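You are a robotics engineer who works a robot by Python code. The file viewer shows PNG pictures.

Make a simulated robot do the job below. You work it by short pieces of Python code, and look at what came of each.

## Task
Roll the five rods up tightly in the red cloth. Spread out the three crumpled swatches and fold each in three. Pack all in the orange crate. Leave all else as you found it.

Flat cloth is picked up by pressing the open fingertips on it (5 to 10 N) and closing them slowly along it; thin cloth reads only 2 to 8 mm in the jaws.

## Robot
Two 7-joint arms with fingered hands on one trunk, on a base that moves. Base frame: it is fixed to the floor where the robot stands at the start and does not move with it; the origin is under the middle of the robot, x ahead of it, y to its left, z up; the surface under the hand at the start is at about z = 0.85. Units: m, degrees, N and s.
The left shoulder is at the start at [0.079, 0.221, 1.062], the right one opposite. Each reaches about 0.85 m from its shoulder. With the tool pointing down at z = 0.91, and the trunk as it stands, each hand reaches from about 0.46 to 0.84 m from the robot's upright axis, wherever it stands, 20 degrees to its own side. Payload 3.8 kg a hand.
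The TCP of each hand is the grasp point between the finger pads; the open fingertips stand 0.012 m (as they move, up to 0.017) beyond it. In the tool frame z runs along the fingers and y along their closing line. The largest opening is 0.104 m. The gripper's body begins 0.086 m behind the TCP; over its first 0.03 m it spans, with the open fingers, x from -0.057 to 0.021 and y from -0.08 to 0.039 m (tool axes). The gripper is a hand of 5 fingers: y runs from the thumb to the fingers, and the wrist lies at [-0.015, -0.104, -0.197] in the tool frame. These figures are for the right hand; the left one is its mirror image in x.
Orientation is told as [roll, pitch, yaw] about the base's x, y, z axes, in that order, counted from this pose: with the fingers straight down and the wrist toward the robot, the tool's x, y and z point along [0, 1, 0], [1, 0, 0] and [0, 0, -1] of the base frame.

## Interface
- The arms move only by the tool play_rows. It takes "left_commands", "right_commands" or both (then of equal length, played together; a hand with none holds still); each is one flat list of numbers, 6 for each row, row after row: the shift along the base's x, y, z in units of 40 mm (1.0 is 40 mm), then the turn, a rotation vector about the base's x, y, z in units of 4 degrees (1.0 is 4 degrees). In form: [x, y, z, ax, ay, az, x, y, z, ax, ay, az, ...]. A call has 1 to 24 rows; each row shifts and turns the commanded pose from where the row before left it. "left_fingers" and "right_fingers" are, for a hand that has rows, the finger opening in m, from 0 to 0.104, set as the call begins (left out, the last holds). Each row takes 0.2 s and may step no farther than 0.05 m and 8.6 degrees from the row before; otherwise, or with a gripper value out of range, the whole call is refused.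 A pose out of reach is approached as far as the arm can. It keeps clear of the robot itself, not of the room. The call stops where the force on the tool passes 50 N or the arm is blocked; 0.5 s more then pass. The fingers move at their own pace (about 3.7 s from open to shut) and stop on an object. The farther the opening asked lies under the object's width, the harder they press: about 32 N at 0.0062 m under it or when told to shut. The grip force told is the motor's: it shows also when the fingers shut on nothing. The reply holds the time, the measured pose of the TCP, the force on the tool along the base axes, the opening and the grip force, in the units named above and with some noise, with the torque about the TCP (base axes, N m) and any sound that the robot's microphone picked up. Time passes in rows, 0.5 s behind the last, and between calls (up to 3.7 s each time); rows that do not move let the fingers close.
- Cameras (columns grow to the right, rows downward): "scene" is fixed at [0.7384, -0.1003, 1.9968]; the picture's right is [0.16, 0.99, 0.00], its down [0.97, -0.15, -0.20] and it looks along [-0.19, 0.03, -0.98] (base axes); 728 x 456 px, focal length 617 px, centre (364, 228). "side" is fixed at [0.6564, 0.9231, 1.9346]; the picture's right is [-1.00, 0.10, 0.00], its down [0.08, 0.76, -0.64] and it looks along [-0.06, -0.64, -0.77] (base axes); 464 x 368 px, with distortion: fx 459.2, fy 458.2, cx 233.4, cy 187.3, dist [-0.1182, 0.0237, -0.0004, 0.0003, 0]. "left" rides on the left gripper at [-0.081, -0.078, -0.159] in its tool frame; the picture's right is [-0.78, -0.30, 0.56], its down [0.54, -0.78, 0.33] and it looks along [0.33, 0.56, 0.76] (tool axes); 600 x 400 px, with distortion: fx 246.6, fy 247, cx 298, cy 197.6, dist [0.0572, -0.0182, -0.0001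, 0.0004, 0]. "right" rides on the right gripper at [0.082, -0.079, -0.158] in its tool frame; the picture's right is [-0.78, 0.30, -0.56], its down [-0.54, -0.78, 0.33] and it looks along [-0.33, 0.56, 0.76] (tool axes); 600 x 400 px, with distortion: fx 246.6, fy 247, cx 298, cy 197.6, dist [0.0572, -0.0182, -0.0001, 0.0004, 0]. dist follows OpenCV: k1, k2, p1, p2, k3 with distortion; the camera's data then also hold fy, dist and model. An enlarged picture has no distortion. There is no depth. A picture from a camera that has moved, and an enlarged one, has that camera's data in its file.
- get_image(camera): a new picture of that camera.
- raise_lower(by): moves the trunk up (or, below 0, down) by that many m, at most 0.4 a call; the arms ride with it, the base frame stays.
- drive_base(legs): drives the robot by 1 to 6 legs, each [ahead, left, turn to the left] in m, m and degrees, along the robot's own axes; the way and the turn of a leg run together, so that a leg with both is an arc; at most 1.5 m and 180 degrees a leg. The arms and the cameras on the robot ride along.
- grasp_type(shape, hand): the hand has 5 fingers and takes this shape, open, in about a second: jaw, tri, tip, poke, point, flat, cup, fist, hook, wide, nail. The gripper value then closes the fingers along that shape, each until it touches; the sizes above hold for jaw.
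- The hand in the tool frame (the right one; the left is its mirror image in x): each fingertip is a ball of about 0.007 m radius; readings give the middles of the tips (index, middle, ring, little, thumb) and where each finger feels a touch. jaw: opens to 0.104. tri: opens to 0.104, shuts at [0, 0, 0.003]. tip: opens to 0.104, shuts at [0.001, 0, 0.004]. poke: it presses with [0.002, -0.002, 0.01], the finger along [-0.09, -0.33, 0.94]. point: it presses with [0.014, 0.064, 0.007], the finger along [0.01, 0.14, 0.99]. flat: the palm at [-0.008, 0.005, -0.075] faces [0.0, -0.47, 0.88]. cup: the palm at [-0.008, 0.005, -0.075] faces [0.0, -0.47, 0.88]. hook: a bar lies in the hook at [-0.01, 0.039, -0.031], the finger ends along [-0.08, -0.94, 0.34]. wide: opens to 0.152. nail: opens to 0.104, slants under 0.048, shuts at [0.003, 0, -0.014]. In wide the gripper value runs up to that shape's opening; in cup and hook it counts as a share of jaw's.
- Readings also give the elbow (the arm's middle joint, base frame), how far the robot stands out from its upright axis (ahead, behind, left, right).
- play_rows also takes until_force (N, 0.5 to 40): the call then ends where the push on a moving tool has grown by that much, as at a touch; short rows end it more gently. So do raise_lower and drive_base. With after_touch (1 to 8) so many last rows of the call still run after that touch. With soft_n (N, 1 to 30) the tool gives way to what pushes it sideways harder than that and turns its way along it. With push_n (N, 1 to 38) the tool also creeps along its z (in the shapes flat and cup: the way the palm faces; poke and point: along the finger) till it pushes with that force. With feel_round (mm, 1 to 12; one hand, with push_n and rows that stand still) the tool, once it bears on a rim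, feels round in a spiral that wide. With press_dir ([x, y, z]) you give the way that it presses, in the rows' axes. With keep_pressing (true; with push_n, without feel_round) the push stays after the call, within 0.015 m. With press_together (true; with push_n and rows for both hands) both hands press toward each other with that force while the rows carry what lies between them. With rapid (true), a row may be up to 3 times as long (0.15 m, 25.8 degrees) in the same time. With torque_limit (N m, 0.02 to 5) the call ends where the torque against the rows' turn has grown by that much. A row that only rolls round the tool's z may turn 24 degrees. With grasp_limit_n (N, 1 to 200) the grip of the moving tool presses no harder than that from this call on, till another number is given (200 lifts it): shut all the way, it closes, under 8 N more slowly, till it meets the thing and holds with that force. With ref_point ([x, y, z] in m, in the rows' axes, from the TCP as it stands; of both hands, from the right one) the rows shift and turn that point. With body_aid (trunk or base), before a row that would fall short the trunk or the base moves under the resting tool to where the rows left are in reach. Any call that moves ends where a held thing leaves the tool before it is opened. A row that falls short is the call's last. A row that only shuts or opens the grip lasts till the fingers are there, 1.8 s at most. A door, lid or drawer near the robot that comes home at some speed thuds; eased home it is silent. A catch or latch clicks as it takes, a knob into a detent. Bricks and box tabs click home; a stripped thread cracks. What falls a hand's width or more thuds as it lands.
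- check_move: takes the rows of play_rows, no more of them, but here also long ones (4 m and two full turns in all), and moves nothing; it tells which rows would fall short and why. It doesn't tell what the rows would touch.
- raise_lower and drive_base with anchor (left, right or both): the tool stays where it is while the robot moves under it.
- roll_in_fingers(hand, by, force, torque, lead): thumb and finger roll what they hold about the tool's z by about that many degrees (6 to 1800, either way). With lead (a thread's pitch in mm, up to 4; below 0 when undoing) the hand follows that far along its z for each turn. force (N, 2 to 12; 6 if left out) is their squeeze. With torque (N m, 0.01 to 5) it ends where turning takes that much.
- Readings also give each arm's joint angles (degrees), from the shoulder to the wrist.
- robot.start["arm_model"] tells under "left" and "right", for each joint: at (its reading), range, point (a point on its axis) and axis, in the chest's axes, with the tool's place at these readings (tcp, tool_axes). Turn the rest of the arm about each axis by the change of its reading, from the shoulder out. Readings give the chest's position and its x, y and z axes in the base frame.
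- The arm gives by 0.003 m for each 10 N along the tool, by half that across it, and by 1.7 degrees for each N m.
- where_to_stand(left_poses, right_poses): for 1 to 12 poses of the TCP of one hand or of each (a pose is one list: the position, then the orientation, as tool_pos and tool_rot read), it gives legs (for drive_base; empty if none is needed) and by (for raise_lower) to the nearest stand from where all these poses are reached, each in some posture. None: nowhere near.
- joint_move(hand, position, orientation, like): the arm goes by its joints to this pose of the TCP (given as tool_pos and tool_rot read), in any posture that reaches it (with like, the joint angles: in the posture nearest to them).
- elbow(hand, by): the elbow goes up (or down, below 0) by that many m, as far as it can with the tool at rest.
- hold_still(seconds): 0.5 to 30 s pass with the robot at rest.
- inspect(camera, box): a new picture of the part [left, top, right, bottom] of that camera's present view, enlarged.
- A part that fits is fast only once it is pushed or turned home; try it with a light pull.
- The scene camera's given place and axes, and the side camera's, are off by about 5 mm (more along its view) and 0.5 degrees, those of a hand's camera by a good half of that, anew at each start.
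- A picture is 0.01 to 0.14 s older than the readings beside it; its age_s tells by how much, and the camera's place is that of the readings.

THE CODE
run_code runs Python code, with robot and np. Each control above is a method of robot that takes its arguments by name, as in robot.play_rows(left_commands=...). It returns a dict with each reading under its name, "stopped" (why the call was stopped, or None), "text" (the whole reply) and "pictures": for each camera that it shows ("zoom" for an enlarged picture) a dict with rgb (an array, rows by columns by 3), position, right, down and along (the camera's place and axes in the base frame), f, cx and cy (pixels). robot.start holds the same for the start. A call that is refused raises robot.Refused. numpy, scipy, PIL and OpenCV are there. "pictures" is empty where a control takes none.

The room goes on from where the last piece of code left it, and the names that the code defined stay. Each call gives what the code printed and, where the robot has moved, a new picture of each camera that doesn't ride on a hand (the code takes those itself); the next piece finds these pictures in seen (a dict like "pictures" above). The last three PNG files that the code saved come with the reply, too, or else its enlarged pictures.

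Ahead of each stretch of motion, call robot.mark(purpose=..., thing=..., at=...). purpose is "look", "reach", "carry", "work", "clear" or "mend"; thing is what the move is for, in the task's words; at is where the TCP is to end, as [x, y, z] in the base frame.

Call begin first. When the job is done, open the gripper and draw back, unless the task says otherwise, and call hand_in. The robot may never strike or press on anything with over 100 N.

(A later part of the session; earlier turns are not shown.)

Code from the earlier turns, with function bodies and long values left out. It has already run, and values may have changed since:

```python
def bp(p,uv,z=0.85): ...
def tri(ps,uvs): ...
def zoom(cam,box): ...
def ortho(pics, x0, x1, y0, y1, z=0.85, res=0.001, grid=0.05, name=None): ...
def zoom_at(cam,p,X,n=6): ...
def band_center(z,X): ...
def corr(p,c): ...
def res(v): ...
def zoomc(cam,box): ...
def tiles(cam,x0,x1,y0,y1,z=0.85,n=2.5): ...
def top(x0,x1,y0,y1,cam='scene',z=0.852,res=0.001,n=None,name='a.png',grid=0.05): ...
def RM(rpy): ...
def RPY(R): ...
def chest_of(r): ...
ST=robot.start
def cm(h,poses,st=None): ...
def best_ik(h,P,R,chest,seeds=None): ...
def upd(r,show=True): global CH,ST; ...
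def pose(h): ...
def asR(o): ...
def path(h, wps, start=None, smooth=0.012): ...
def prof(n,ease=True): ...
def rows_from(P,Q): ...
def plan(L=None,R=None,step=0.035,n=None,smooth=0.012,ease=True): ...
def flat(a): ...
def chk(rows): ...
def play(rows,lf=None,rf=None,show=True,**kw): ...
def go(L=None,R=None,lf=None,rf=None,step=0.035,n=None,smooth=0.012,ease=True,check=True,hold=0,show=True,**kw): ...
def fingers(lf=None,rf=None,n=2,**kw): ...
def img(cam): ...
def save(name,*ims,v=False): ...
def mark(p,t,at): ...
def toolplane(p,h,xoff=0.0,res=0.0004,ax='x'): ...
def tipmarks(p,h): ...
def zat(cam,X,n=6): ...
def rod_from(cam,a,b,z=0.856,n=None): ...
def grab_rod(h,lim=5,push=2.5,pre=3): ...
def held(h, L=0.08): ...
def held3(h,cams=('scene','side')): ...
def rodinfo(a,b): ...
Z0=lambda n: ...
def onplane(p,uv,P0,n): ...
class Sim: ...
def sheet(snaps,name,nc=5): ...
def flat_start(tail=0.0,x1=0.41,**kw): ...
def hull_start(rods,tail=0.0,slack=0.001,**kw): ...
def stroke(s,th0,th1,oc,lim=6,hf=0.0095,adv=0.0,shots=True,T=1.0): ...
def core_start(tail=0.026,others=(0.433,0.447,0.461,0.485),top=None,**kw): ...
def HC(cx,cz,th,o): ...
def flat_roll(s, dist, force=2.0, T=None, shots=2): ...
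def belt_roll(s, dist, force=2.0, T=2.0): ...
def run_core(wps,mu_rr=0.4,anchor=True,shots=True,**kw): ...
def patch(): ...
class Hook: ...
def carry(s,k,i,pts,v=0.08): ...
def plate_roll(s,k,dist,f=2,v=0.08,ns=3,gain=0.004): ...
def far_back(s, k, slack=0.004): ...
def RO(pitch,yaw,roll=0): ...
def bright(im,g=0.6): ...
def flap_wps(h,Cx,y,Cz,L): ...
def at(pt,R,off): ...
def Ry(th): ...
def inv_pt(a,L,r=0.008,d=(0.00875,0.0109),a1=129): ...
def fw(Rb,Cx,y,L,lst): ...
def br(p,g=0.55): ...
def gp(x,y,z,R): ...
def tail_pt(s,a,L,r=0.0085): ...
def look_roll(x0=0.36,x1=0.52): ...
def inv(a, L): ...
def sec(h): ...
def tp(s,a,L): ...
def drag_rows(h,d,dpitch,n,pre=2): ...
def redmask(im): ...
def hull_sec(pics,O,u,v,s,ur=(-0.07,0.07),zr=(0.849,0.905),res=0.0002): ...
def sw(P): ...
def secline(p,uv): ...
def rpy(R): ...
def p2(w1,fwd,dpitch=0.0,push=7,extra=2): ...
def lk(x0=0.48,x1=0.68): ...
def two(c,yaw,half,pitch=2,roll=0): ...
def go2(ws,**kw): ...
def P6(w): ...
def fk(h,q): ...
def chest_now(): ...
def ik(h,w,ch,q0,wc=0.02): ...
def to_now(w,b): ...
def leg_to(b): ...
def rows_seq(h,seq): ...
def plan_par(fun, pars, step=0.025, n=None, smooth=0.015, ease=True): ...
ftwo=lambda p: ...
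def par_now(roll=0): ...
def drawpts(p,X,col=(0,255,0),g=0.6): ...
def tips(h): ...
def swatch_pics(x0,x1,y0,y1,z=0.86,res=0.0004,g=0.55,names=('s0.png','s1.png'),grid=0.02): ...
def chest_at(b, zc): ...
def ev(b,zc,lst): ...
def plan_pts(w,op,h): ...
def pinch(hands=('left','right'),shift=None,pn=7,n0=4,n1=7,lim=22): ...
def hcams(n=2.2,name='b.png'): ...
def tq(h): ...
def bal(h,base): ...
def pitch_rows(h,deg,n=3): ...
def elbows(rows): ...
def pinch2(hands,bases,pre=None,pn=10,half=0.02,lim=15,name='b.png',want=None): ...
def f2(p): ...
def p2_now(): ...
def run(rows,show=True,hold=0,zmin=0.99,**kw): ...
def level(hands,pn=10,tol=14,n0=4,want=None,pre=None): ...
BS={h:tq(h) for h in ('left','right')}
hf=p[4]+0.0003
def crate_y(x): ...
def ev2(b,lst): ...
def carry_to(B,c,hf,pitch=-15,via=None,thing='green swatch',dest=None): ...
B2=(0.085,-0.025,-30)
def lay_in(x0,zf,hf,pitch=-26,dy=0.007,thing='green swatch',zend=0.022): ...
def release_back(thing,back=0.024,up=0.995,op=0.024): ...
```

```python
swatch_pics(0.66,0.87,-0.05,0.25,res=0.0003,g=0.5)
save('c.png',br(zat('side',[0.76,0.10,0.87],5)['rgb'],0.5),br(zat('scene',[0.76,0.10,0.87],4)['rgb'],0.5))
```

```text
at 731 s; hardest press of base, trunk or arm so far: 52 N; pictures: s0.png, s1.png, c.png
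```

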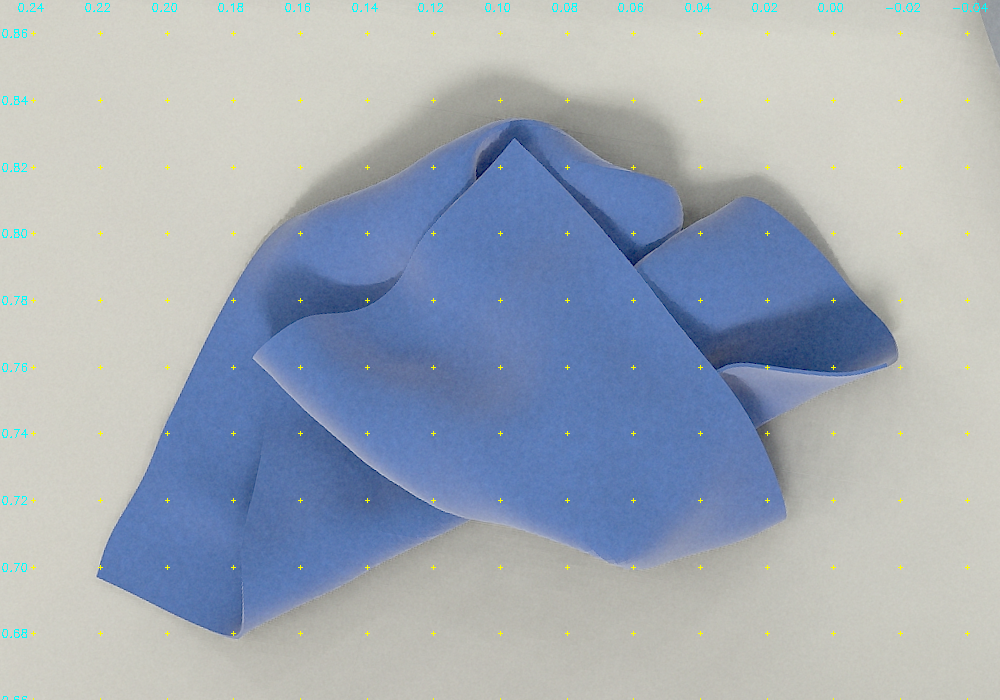

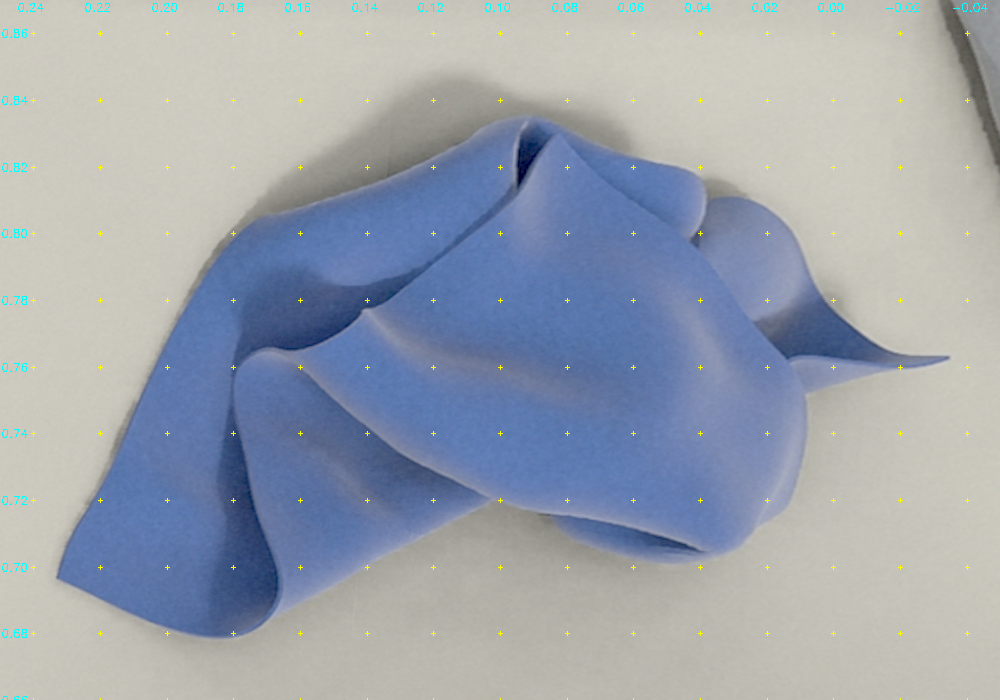

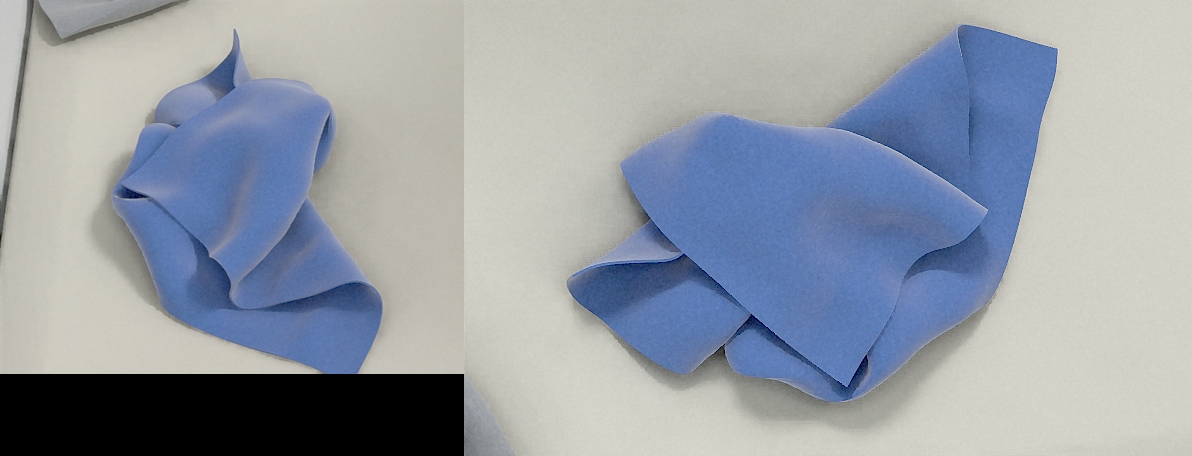

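```python
gL=(np.array([0.720,0.1925,0.86]),RO(0.3,-16))
mark('reach','blue swatch',gL[0])
r=upd(robot.drive_base(legs=[leg_to((0.09,-0.005,0))]))
assert not r['stopped']
rows=plan(L=[(gL[0]+[-0.004,0.004,0.07],gL[1]),(gL[0]+[0,0.002,0.022],gL[1])],step=0.028)
r=run(rows,lf=0.033,hold=2)
BS['left']=tq('left')
X=plan_pts(gL,0.033,'left'); X[:,2]=0.851
save('b.png',drawpts(zat('left',gL[0],2.2),X,(255,0,255)),drawpts(zat('side',gL[0],6),X,(255,0,255)))
```

```text
t=732.8 stopped=None base [0.0892, -0.0044, -0.1]
  l [0.584, 0.0022, 0.9946] [0.3, -10.5, 27.6] F [0.1, 0.6, -0.2] open 0.0237 grip 0.1 elb [0.3  0.21 1.04]
  r [0.6938, -0.207, 0.9947] [0.3, -9.9, 27.6] F [-0.6, -0.3, 0.3] open 0.0249 grip 0.1 elb [ 0.28 -0.38  1.08]
  > hardest press of base, trunk or arm so far: 52 N
  > stops so far: 1
left elbow end [0.31 0.33 1.08] min z 1.04 min y 0.26 [ 43  25 -34  68  37 -58   3]
t=735.9 stopped=None base [0.0892, -0.0043, -0.1]
  l [0.7205, 0.1952, 0.8817] [-0.1, 0.3, -15.7] F [0.1, 0.0, 0.1] open 0.0319 grip 0.0 elb [0.31 0.33 1.08]
  r [0.694, -0.2064, 0.995] [0.3, -9.9, 27.6] F [-0.9, -0.1, 0.3] open 0.0249 grip 0.0 elb [ 0.28 -0.38  1.08]
  > left_mean force: [0.21, -0.18, -0.24]
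  > right_mean force: [-0.84, -0.15, 0.16]
  > left joints allow a turn about the tool's z of: [50.0, -90.0]
  > hardest press of base, trunk or arm so far: 52 N
  > stops so far: 1
at 736 s; hardest press of base, trunk or arm so far: 52 N; pictures: scene, side, b.png
```

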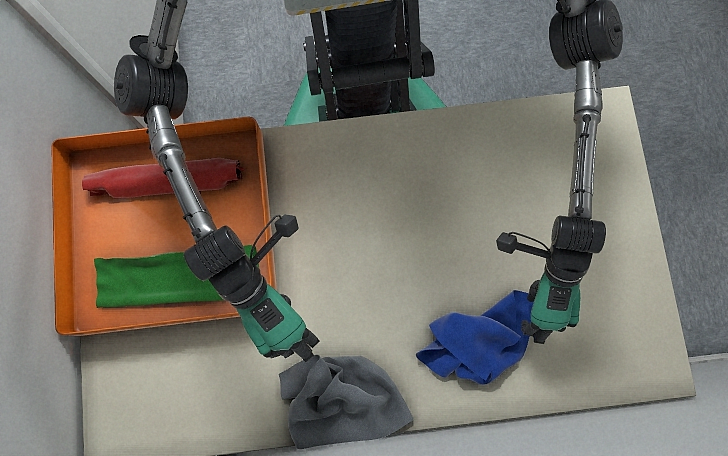

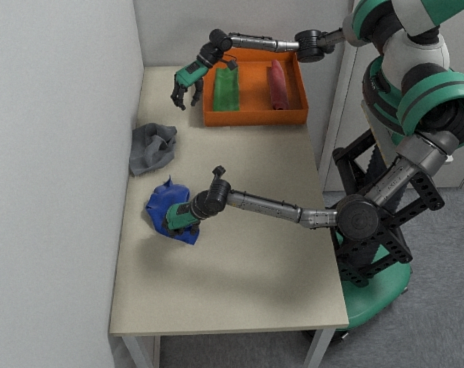

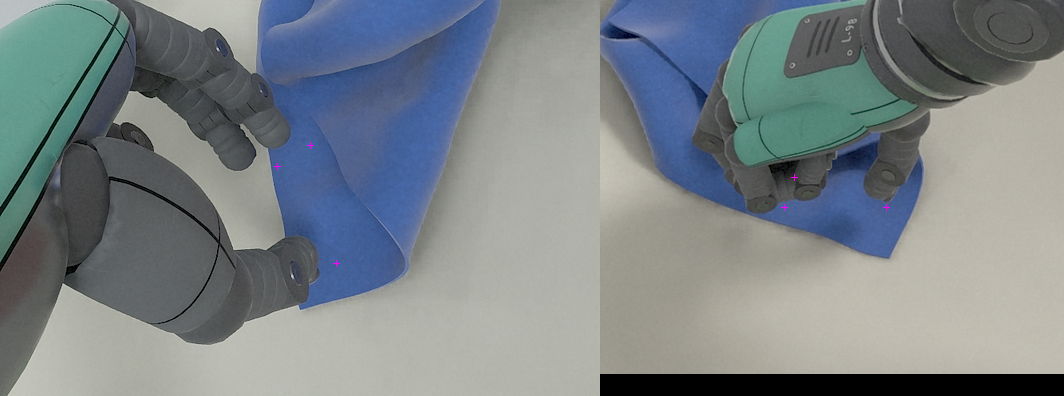

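```python
gL=(np.array([0.717,0.1905,0.866]),RO(0.3,-16))
mark('work','blue swatch',gL[0])
r=run(plan(L=[gL],n=3),show=False)
r=pinch2(('left',),BS,half=0.016,lim=12)
```

```text
left elbow end [0.31 0.32 1.07] min z 1.07 min y 0.32 [ 42  25 -36  67  37 -56   4]
left tool dF [  0.8  -1.4 -10.9] dT [ 0.108 -0.021 -0.01 ] load centre y -8.5 x -2.7 mm
  pitch [[-0.1, 0.0, -16.2]] [0.8597]
left tool dF [  1.6   0.9 -11.5] dT [-0.017 -0.058 -0.   ] load centre y 0.6 x -6.5 mm
  open 0.0076
left open 0.0024 grip 12.2 [0.7179, 0.1892, 0.8593] [-0.0092, 0.0049, 0.0025] [0.009, 0.0059, 0.0029] [0.0007, -0.0064, 0.0024]
at 742 s; hardest press of base, trunk or arm so far: 52 N; pictures: scene, side, b.png
```

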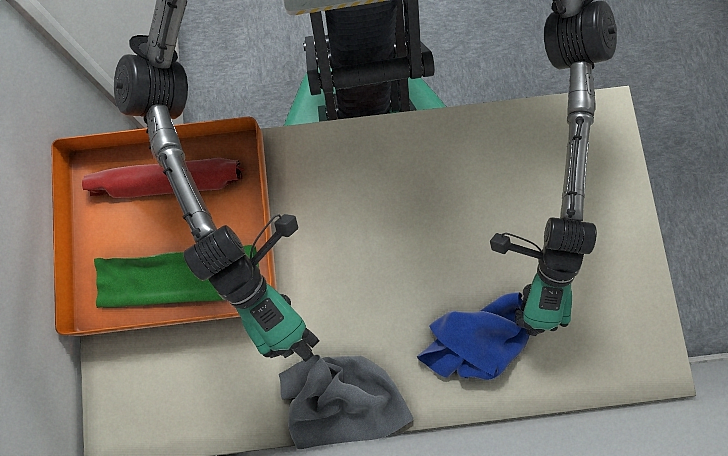

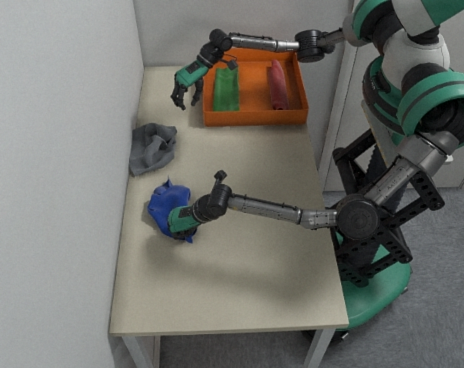

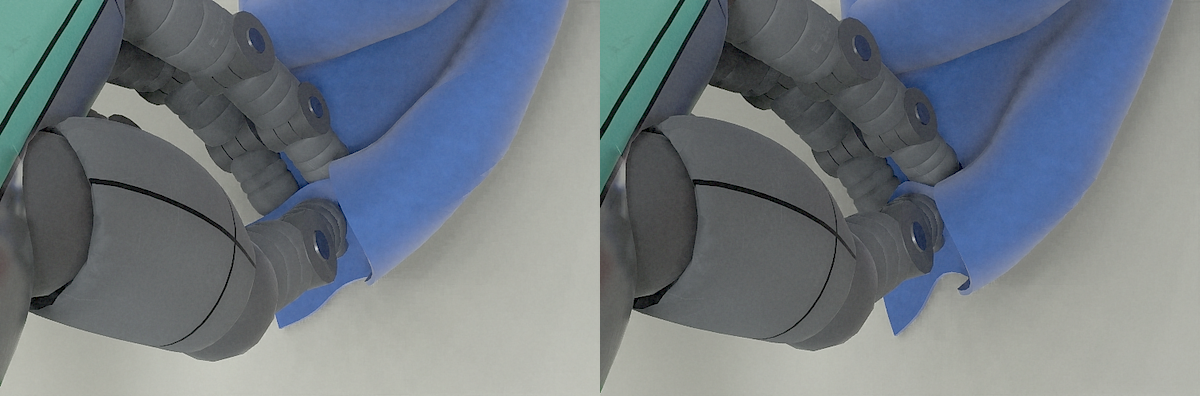

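```python
PL,RL=pose('left')
wl=(np.array([0.69,0.15,1.17]),RO(-28,-12))
mark('work','blue swatch',wl[0])
rows=plan(L=[(PL+[0,-0.005,0.05],RO(-3,-16)),(np.array([0.715,0.16,1.03]),RO(-15,-14)),wl],R=[(np.array([0.62,-0.16,0.99]),RO(-10,20))],step=0.022)
r=run(rows,rf=0.04,hold=2)
save('b.png',br(img('left')['rgb']),br(img('right')['rgb']))
save('c.png',br(zat('side',[0.70,0.14,1.0],2.5)['rgb']),br(zat('scene',[0.70,0.14,1.0],2.5)['rgb']))
```

```text
left elbow end [0.3  0.36 1.1 ] min z 1.08 min y 0.34 [ 45  32 -25 111  27 -71  24]
right elbow end [ 0.23 -0.38  1.05] min z 1.05 min y -0.38 [ 25  34 -24 112  33 -69  14]
t=745.8 stopped=None base [0.0892, -0.0044, -0.1]
  l [0.689, 0.1512, 1.1668] [0.4, -27.8, -12.1] F [-0.2, 1.3, 0.1] open 0.0021 grip 12.2 elb [0.3  0.36 1.1 ]
  r [0.6208, -0.1605, 0.9898] [0.0, -9.8, 20.2] F [-0.1, -0.4, 0.1] open 0.0394 grip 0.0 elb [ 0.23 -0.38  1.05]
  > left_mean force: [-0.41, 1.26, 0.29]
  > right_mean force: [-0.14, -0.26, 0.04]
  > left joints allow a turn about the tool's z of: [190.0, -110.0]
  > right joints allow a turn about the tool's z of: [110.0, -190.0]
  > hardest press of base, trunk or arm so far: 52 N
  > stops so far: 1
at 748 s; hardest press of base, trunk or arm so far: 52 N; pictures: scene, side, b.png, c.png
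```

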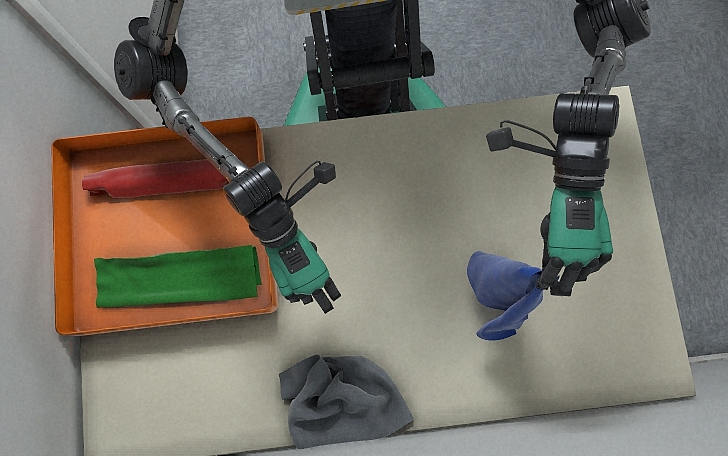

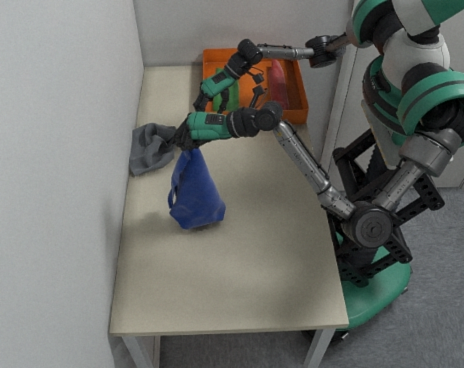

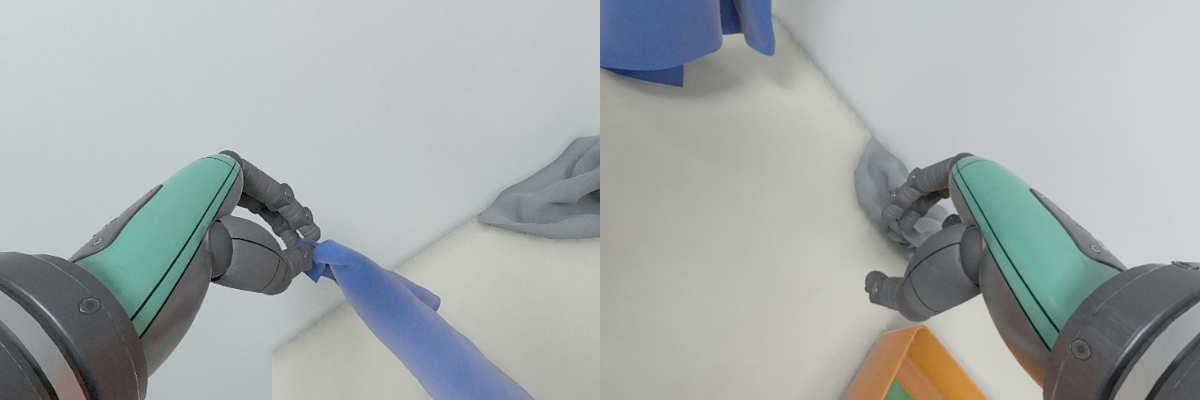

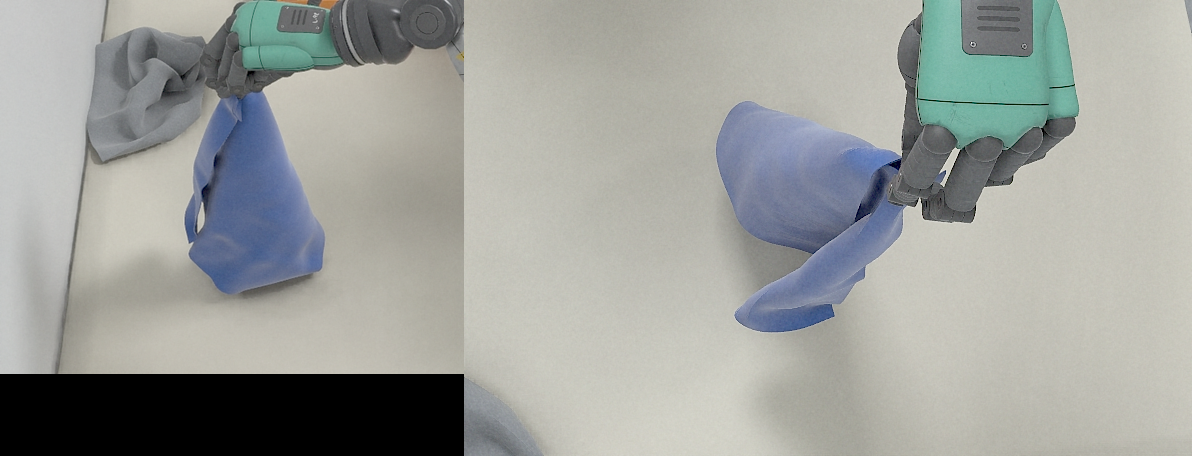

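```python
pS=zat('scene',[0.73,0.12,0.95],5); pD=zat('side',[0.72,0.13,0.97],4); pL=zat('left',[0.74,0.12,0.95],2.5); pR=zat('right',[0.72,0.13,0.92],2.2)
save('a.png',br(pS['rgb'],0.5),br(pD['rgb'],0.5)); save('b.png',br(pL['rgb'],0.6),br(pR['rgb'],0.6))
```

```text
at 750 s; hardest press of base, trunk or arm so far: 52 N; pictures: a.png, b.png
```

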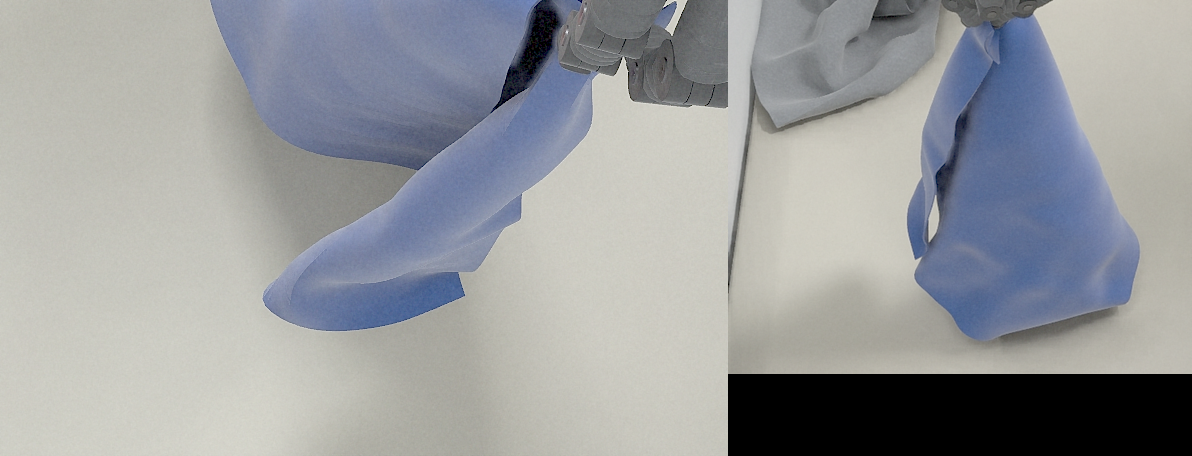

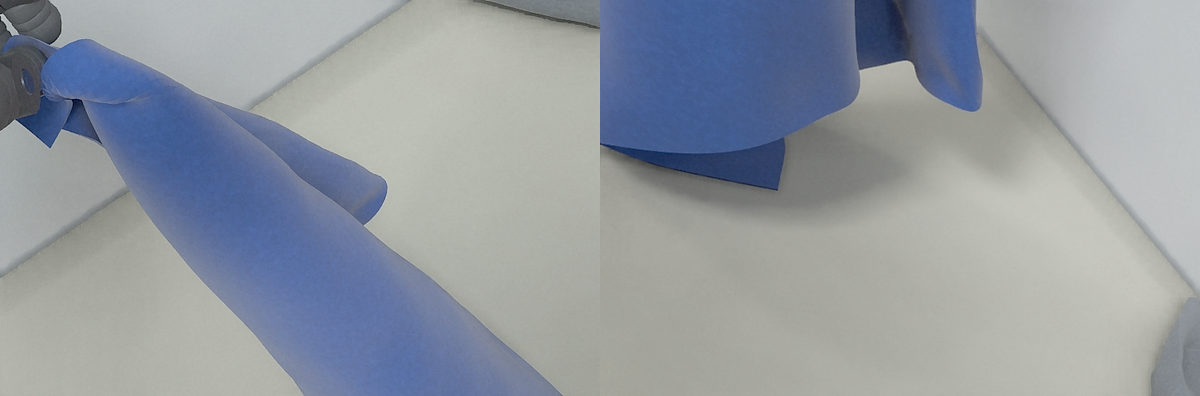

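```python
print('corner',tri([pS,pD],[(465,295),(189,258)]))
print('far lobe tip',tri([pS,pR,pL],[(264,298),(375,110),(387,185)]))
print('floor corner',bp(pR,(178,190),0.852))
for uv in [(189,275),(255,341),(402,303),(411,255)]:
    print(uv,bp(pD,uv,0.852),bp(pD,uv,0.90))
save('c.png',br(zat('scene',[0.68,0.13,0.95],3.5)['rgb'],0.5),br(img('right')['rgb']))
print(ST['left_opening'])
```

```text
corner (array([0.7559, 0.1535, 0.9272]), [np.float64(0.0004153780775019608), np.float64(0.0004153780775021138)])
far lobe tip (array([0.7432, 0.0865, 0.9213]), [np.float64(0.002902440070911931), np.float64(0.002616253653934308), np.float64(0.003272755690888996)])
floor corner [0.6621 0.1145 0.852 ]
(189, 275) [0.7628 0.1114 0.852 ] [0.7581 0.1476 0.9   ]
(255, 341) [0.7159 0.1743 0.852 ] [0.7133 0.2078 0.9   ]
(402, 303) [0.6086 0.15   0.852 ] [0.6108 0.1845 0.9   ]
(411, 255) [0.5986 0.1068 0.852 ] [0.6012 0.1433 0.9   ]
0.0021
at 750 s; hardest press of base, trunk or arm so far: 52 N; pictures: c.png
```

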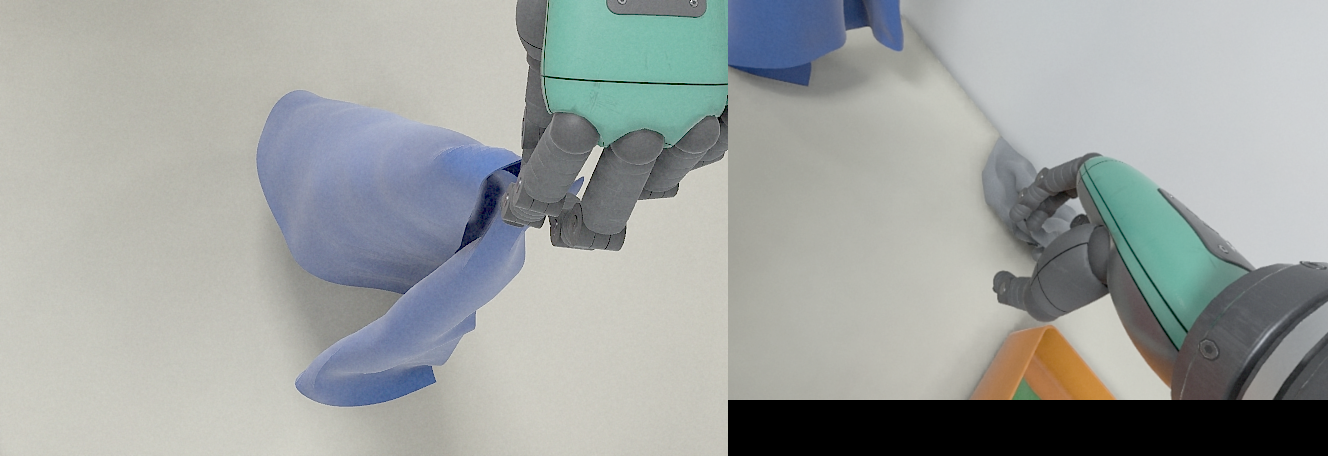

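```python
wl=(np.array([0.655,0.03,1.235]),RO(-35,-25))
mark('work','blue swatch',wl[0])
rows=plan(L=[(np.array([0.68,0.13,1.225]),RO(-33,-15)),wl],R=[(np.array([0.56,-0.22,1.0]),RO(-15,30))],step=0.022)
r=run(rows,hold=3)
pS=zat('scene',[0.66,0.03,1.02],3.5); pD=zat('side',[0.66,0.03,1.05],3); pL=img('left'); pR=img('right')
save('a.png',br(pS['rgb'],0.5),br(pD['rgb'],0.5)); save('b.png',br(pL['rgb'],0.6),br(pR['rgb'],0.6))
```

```text
left elbow end [0.34 0.32 1.11] min z 1.11 min y 0.32 [ 52  23 -31 114  28 -71  24]
right elbow end [ 0.15 -0.44  1.08] min z 1.06 min y -0.44 [  4  50  -6 123  54 -56   0]
t=752.4 stopped=None base [0.0892, -0.0043, -0.1]
  l [0.6545, 0.0296, 1.2348] [-0.5, -35.0, -24.8] F [0.0, 1.6, 0.5] open 0.0021 grip 11.7 elb [0.34 0.32 1.11]
  r [0.5596, -0.2197, 1.0001] [0.0, -15.1, 29.7] F [-0.9, -0.1, 0.6] open 0.0394 grip 0.0 elb [ 0.15 -0.45  1.08]
  > left_mean force: [-0.04, 1.37, 0.39]
  > right_mean force: [-0.86, -0.07, 0.64]
  > left joints allow a turn about the tool's z of: [200.0, -90.0]
  > right joints allow a turn about the tool's z of: [120.0, -190.0]
  > hardest press of base, trunk or arm so far: 52 N
  > stops so far: 1
at 754 s; hardest press of base, trunk or arm so far: 52 N; pictures: scene, side, a.png, b.png
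```

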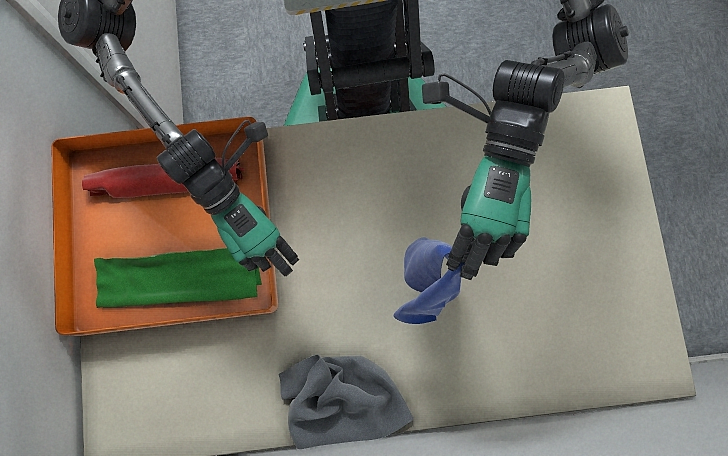

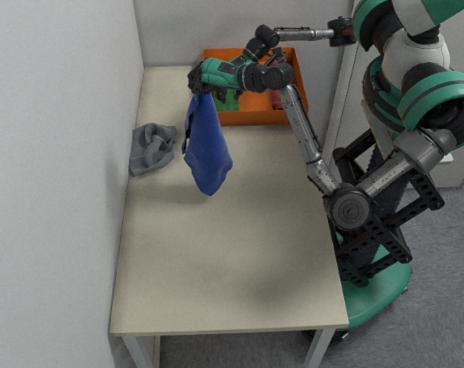

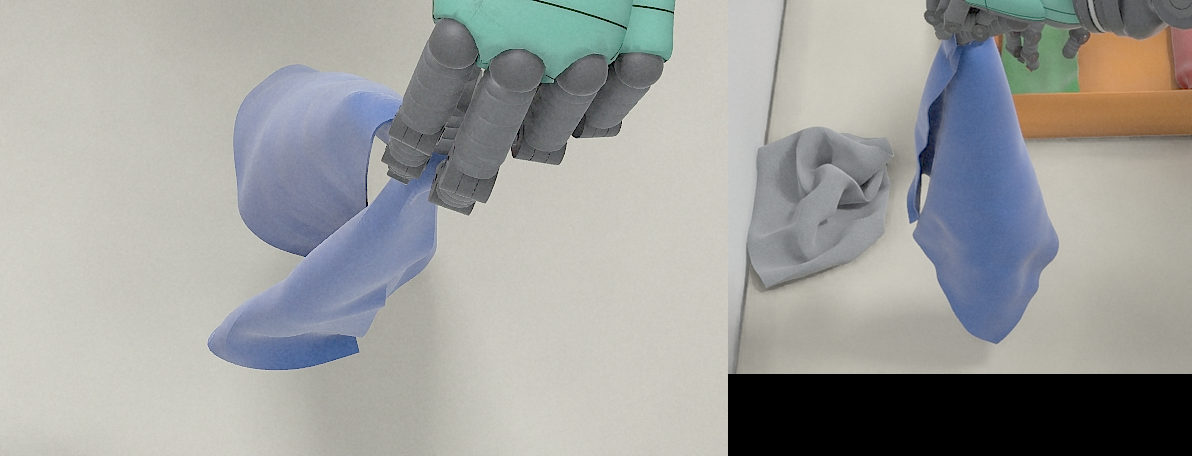

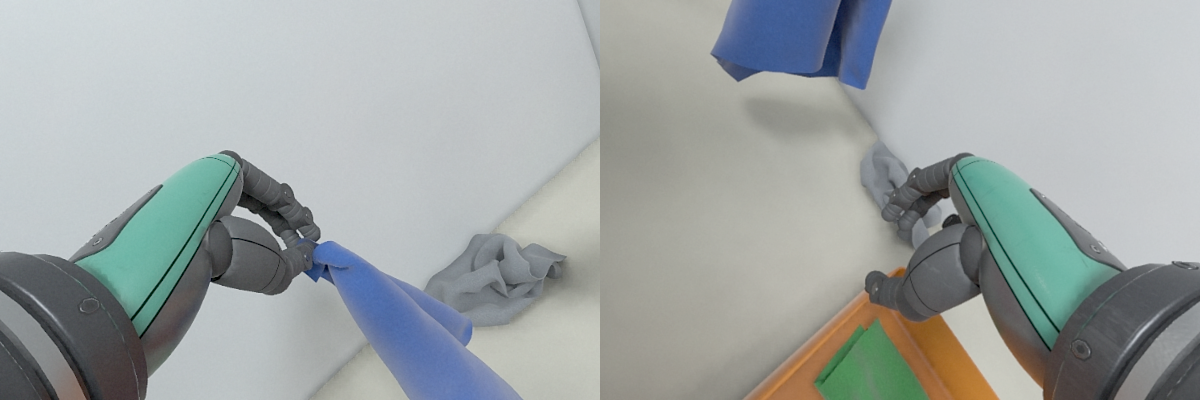

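```python
pts=[(np.array([0.665,0.025,1.215]),RO(-33,-25)),(np.array([0.56,0.155,1.06]),RO(-20,-25)),(np.array([0.455,0.29,0.92]),RO(-8,-25)),(np.array([0.435,0.32,0.895]),RO(-5,-25))]
mark('work','blue swatch',pts[-1][0])
r=run(plan(L=pts,step=0.022),hold=1)
swatch_pics(0.38,0.78,-0.06,0.38,res=0.0005,z=0.858,g=0.5)
save('b.png',br(img('left')['rgb']),br(img('right')['rgb']))
```

```text
left elbow end [0.01 0.45 1.12] min z 1.07 min y 0.33 [-41  52  22 127  60 -45 -12]
t=760.3 stopped=None base [0.0892, -0.0044, -0.1]
  l [0.4347, 0.3202, 0.8955] [0.1, -4.8, -25.3] F [0.1, 0.2, 0.4] open 0.0021 grip 12.1 elb [0.02 0.48 1.16]
  r [0.5595, -0.2197, 1.0003] [0.0, -15.1, 29.6] F [-1.1, 0.1, 1.0] open 0.0394 grip 0.0 elb [ 0.15 -0.45  1.08]
  > left joints allow a turn about the tool's z of: [200.0, -140.0]
  > hardest press of base, trunk or arm so far: 52 N
  > stops so far: 1
at 760 s; hardest press of base, trunk or arm so far: 52 N; pictures: scene, side, s0.png, s1.png, b.png
```

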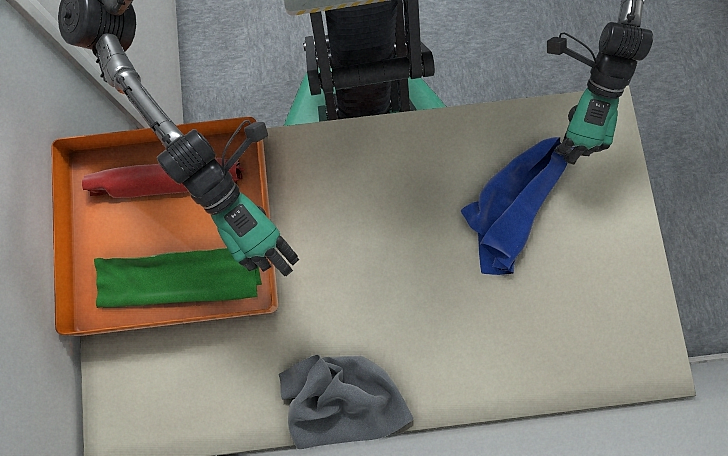

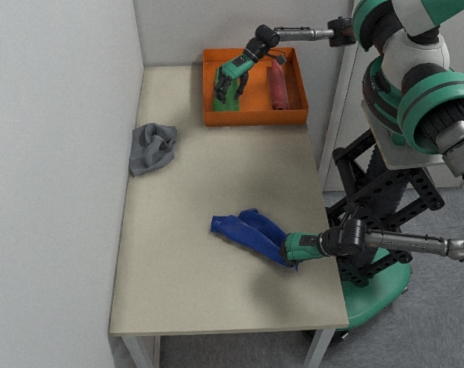

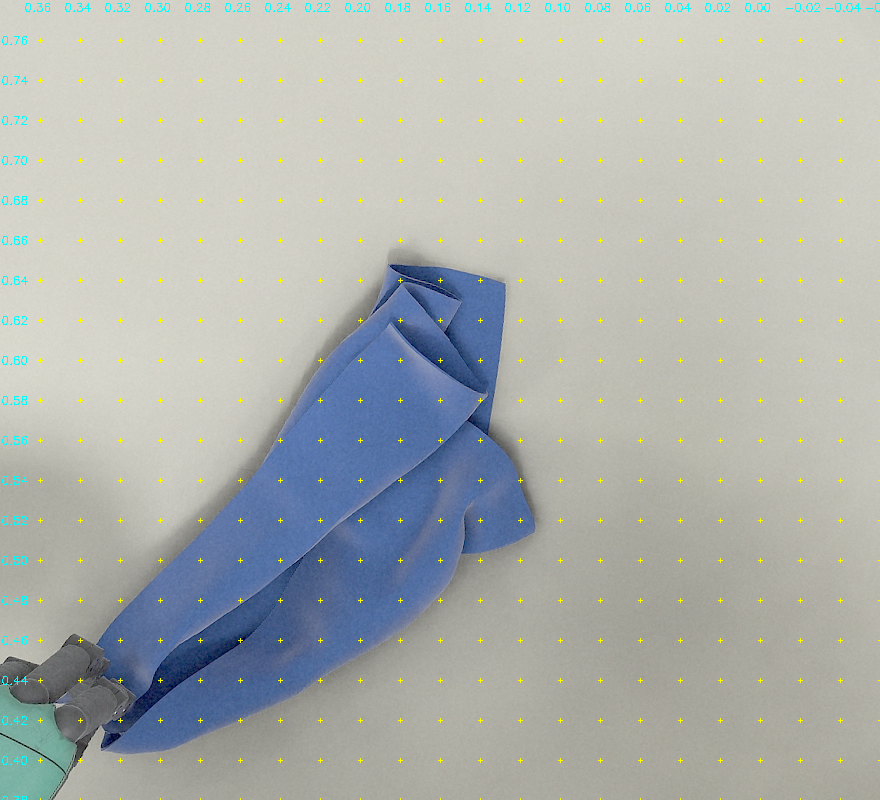

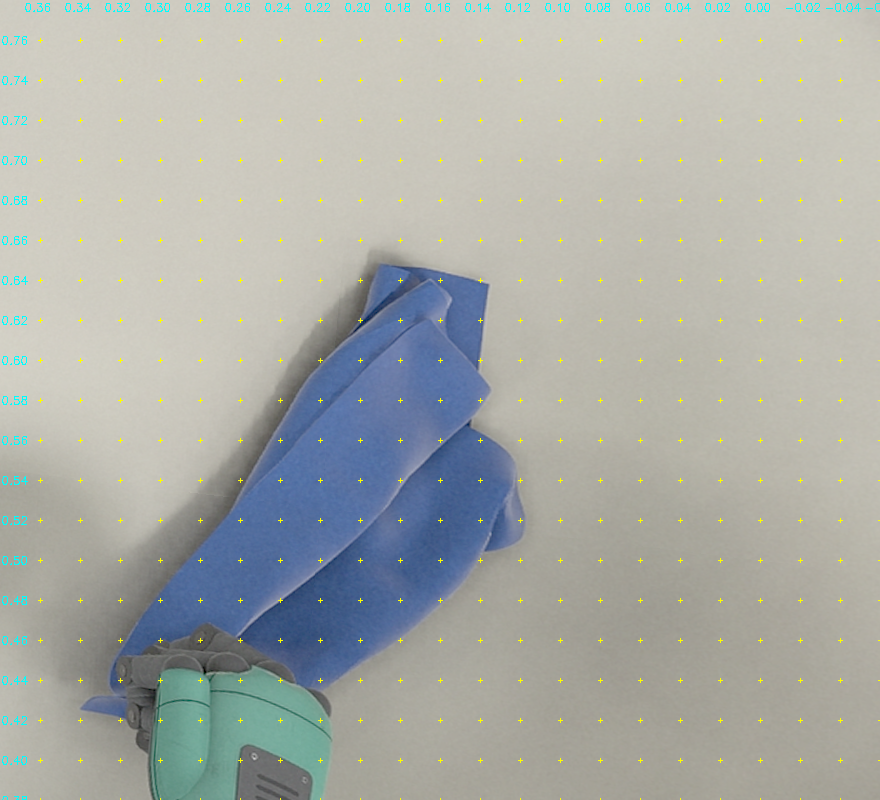

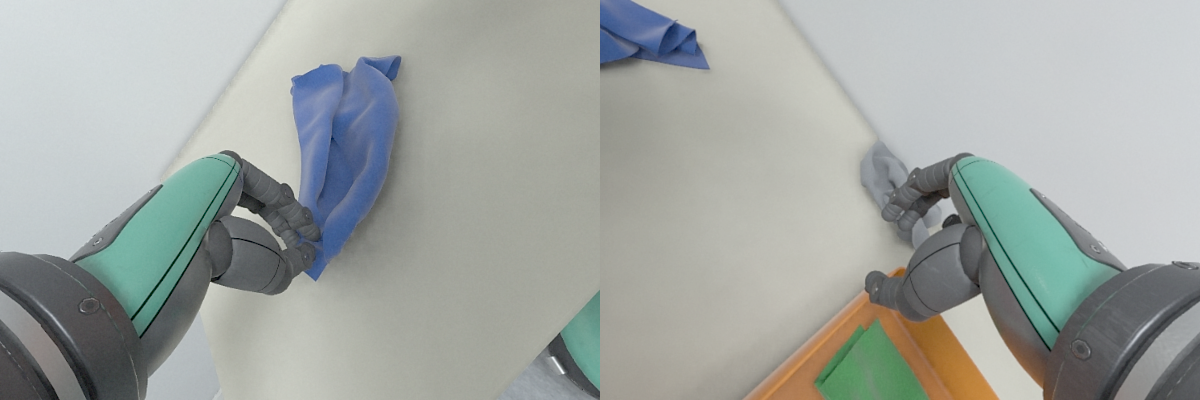

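```python
PL,RL=pose('left')
mark('reach','blue swatch',[0.594,0.176,0.87])
r=run(plan(L=[(PL+[0,0,-0.012],None)],n=3,ease=False),lf=0.02,show=False)
rows=plan(L=[(PL+[0.005,-0.003,0.04],None),(np.array([0.594,0.178,0.925]),RO(0,-40))],R=[(np.array([0.58,-0.10,0.97]),RO(-8,35))],step=0.024)
play({h:v[:3] for h,v in rows.items()},show=False)
r=run({h:v[3:] for h,v in rows.items()},lf=0.013,hold=1)
pS=zat('scene',[0.60,0.17,0.88],5); pD=zat('side',[0.60,0.17,0.87],5); pL=zat('left',[0.60,0.17,0.87],2); pR=zat('right',[0.60,0.17,0.87],2.5)
save('a.png',br(pS['rgb'],0.5),br(pD['rgb'],0.5)); save('b.png',br(pL['rgb'],0.6),br(pR['rgb'],0.6))
```

```text
left elbow end [0.03 0.47 1.15] min z 1.15 min y 0.47 [-46  59  21 125  60 -37  -8]
left elbow end [0.23 0.39 1.06] min z 1.06 min y 0.39 [ 25  38 -25 102  52 -69 -13]
right elbow end [ 0.23 -0.37  1.04] min z 1.04 min y -0.42 [ 25  34 -29 114  39 -68   5]
t=764.9 stopped=None base [0.0892, -0.0044, -0.1]
  l [0.5936, 0.1771, 0.9237] [-0.2, 0.0, -40.0] F [0.0, 0.2, 0.1] open 0.0127 grip 0.1 elb [0.24 0.41 1.08]
  r [0.5801, -0.1009, 0.9692] [-0.2, -8.0, 35.1] F [-0.7, -0.3, 0.1] open 0.0394 grip 0.0 elb [ 0.23 -0.38  1.04]
  > left joints allow a turn about the tool's z of: [160.0, -130.0]
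  > right joints allow a turn about the tool's z of: [100.0, -190.0]
  > hardest press of base, trunk or arm so far: 52 N
  > stops so far: 1
at 765 s; hardest press of base, trunk or arm so far: 52 N; pictures: scene, side, a.png, b.png
```

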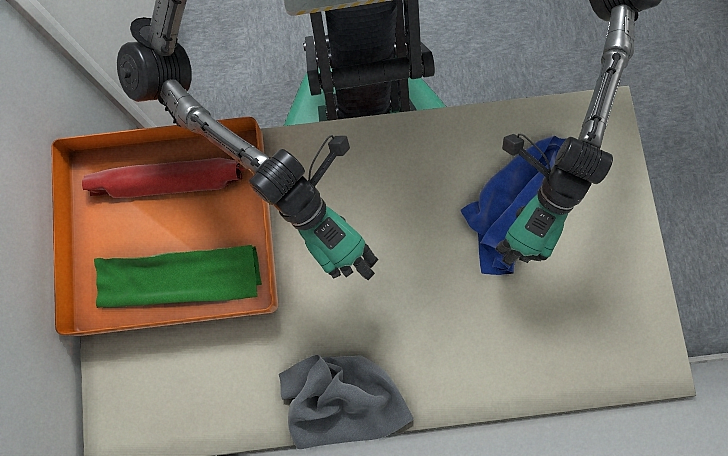

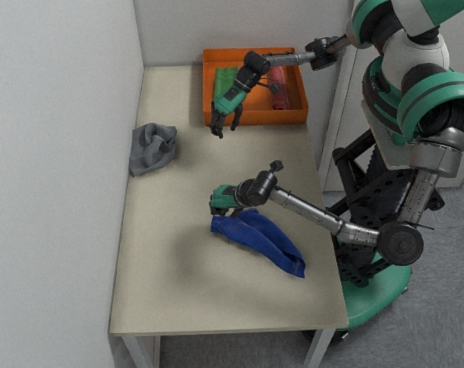

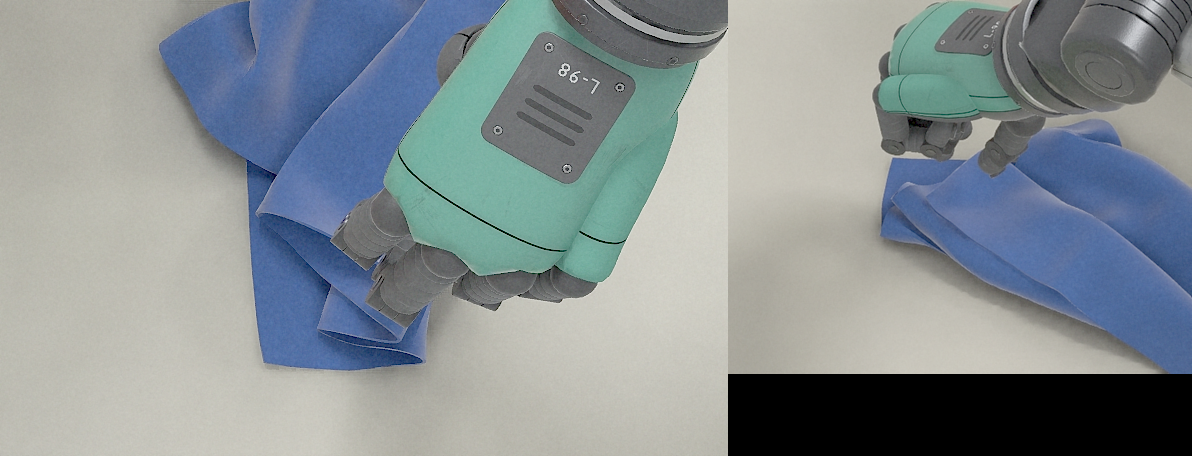

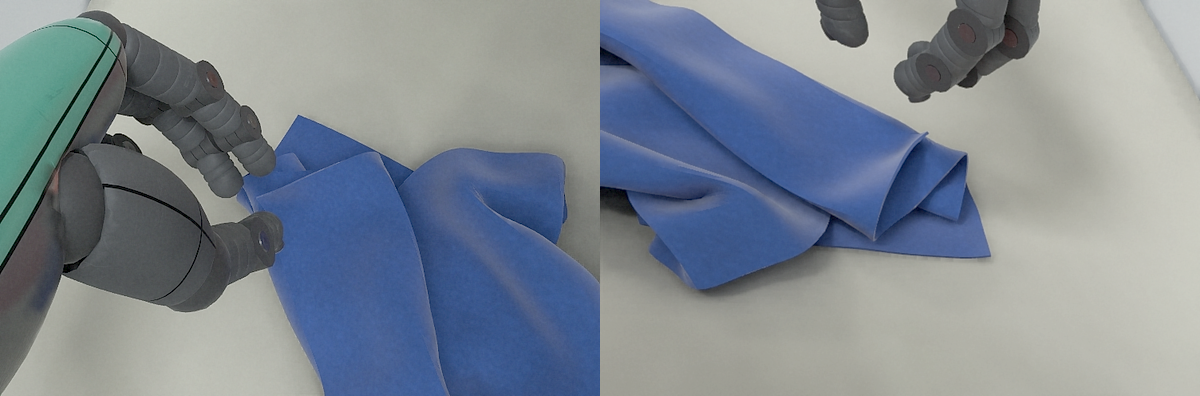

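```python
Cc,e=tri([pR,pD],[(327,132),(163,197)]); Lb,e2=tri([pR,pL,pS],[(275,240),(379,153),(258,213)]); print(Cc,e,Lb,e2)
d=np.array([0.766,-0.643,0]); t=np.array([0.643,0.766,0])
p0=Cc-0.031*d-0.023*t; p0[2]=0.90; print(p0)
mark('work','blue swatch',[0.655,0.30,0.861])
r=run(plan(L=[(p0,RO(0.5,-40))],n=3),show=False)
r=go(L=[(p0+[0,0,-0.04],None)],n=10,ease=False,smooth=0,until_force=1.5)
pL=zat('left',pose('left')[0],2); pR=zat('right',pose('left')[0],2.5)
save('b.png',br(pL['rgb'],0.6),br(pR['rgb'],0.6))
```

```text
[0.6302 0.1816 0.8749] [np.float64(0.01156440568075165), np.float64(0.011564405680751602)] [0.5811 0.136  0.8523] [np.float64(0.002127617722391757), np.float64(0.002268216066187826), np.float64(0.0023986446828732)]
[0.5917 0.1839 0.9   ]
left elbow end [0.23 0.41 1.08] min z 1.08 min y 0.41 [ 28  44 -34 100  57 -61 -10]
t=768.6 stopped=stopped in row 10 (left hand): the force on the tool changed by as much as was asked; the commanded pose now lies on the row's line, as far along as the tool got base [0.0893, -0.0044, -0.1]
  l [0.5921, 0.1836, 0.8653] [0.3, 0.1, -40.0] F [0.2, -0.2, 0.3] open 0.0138 grip 0.1 elb [0.22 0.4  1.07]
  r [0.5799, -0.101, 0.9694] [-0.1, -8.0, 35.2] F [-0.7, -0.1, 0.2] open 0.0394 grip 0.0 elb [ 0.23 -0.38  1.04]
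  > left joints allow a turn about the tool's z of: [150.0, -210.0]
  > hardest press of base, trunk or arm so far: 52 N
  > stops so far: 1
  > stopped in row 10 (left hand): the force on the tool changed by as much as was asked; the commanded pose now lies on the row's line, as far along as the tool got
at 769 s; hardest press of base, trunk or arm so far: 52 N; pictures: scene, side, b.png
```

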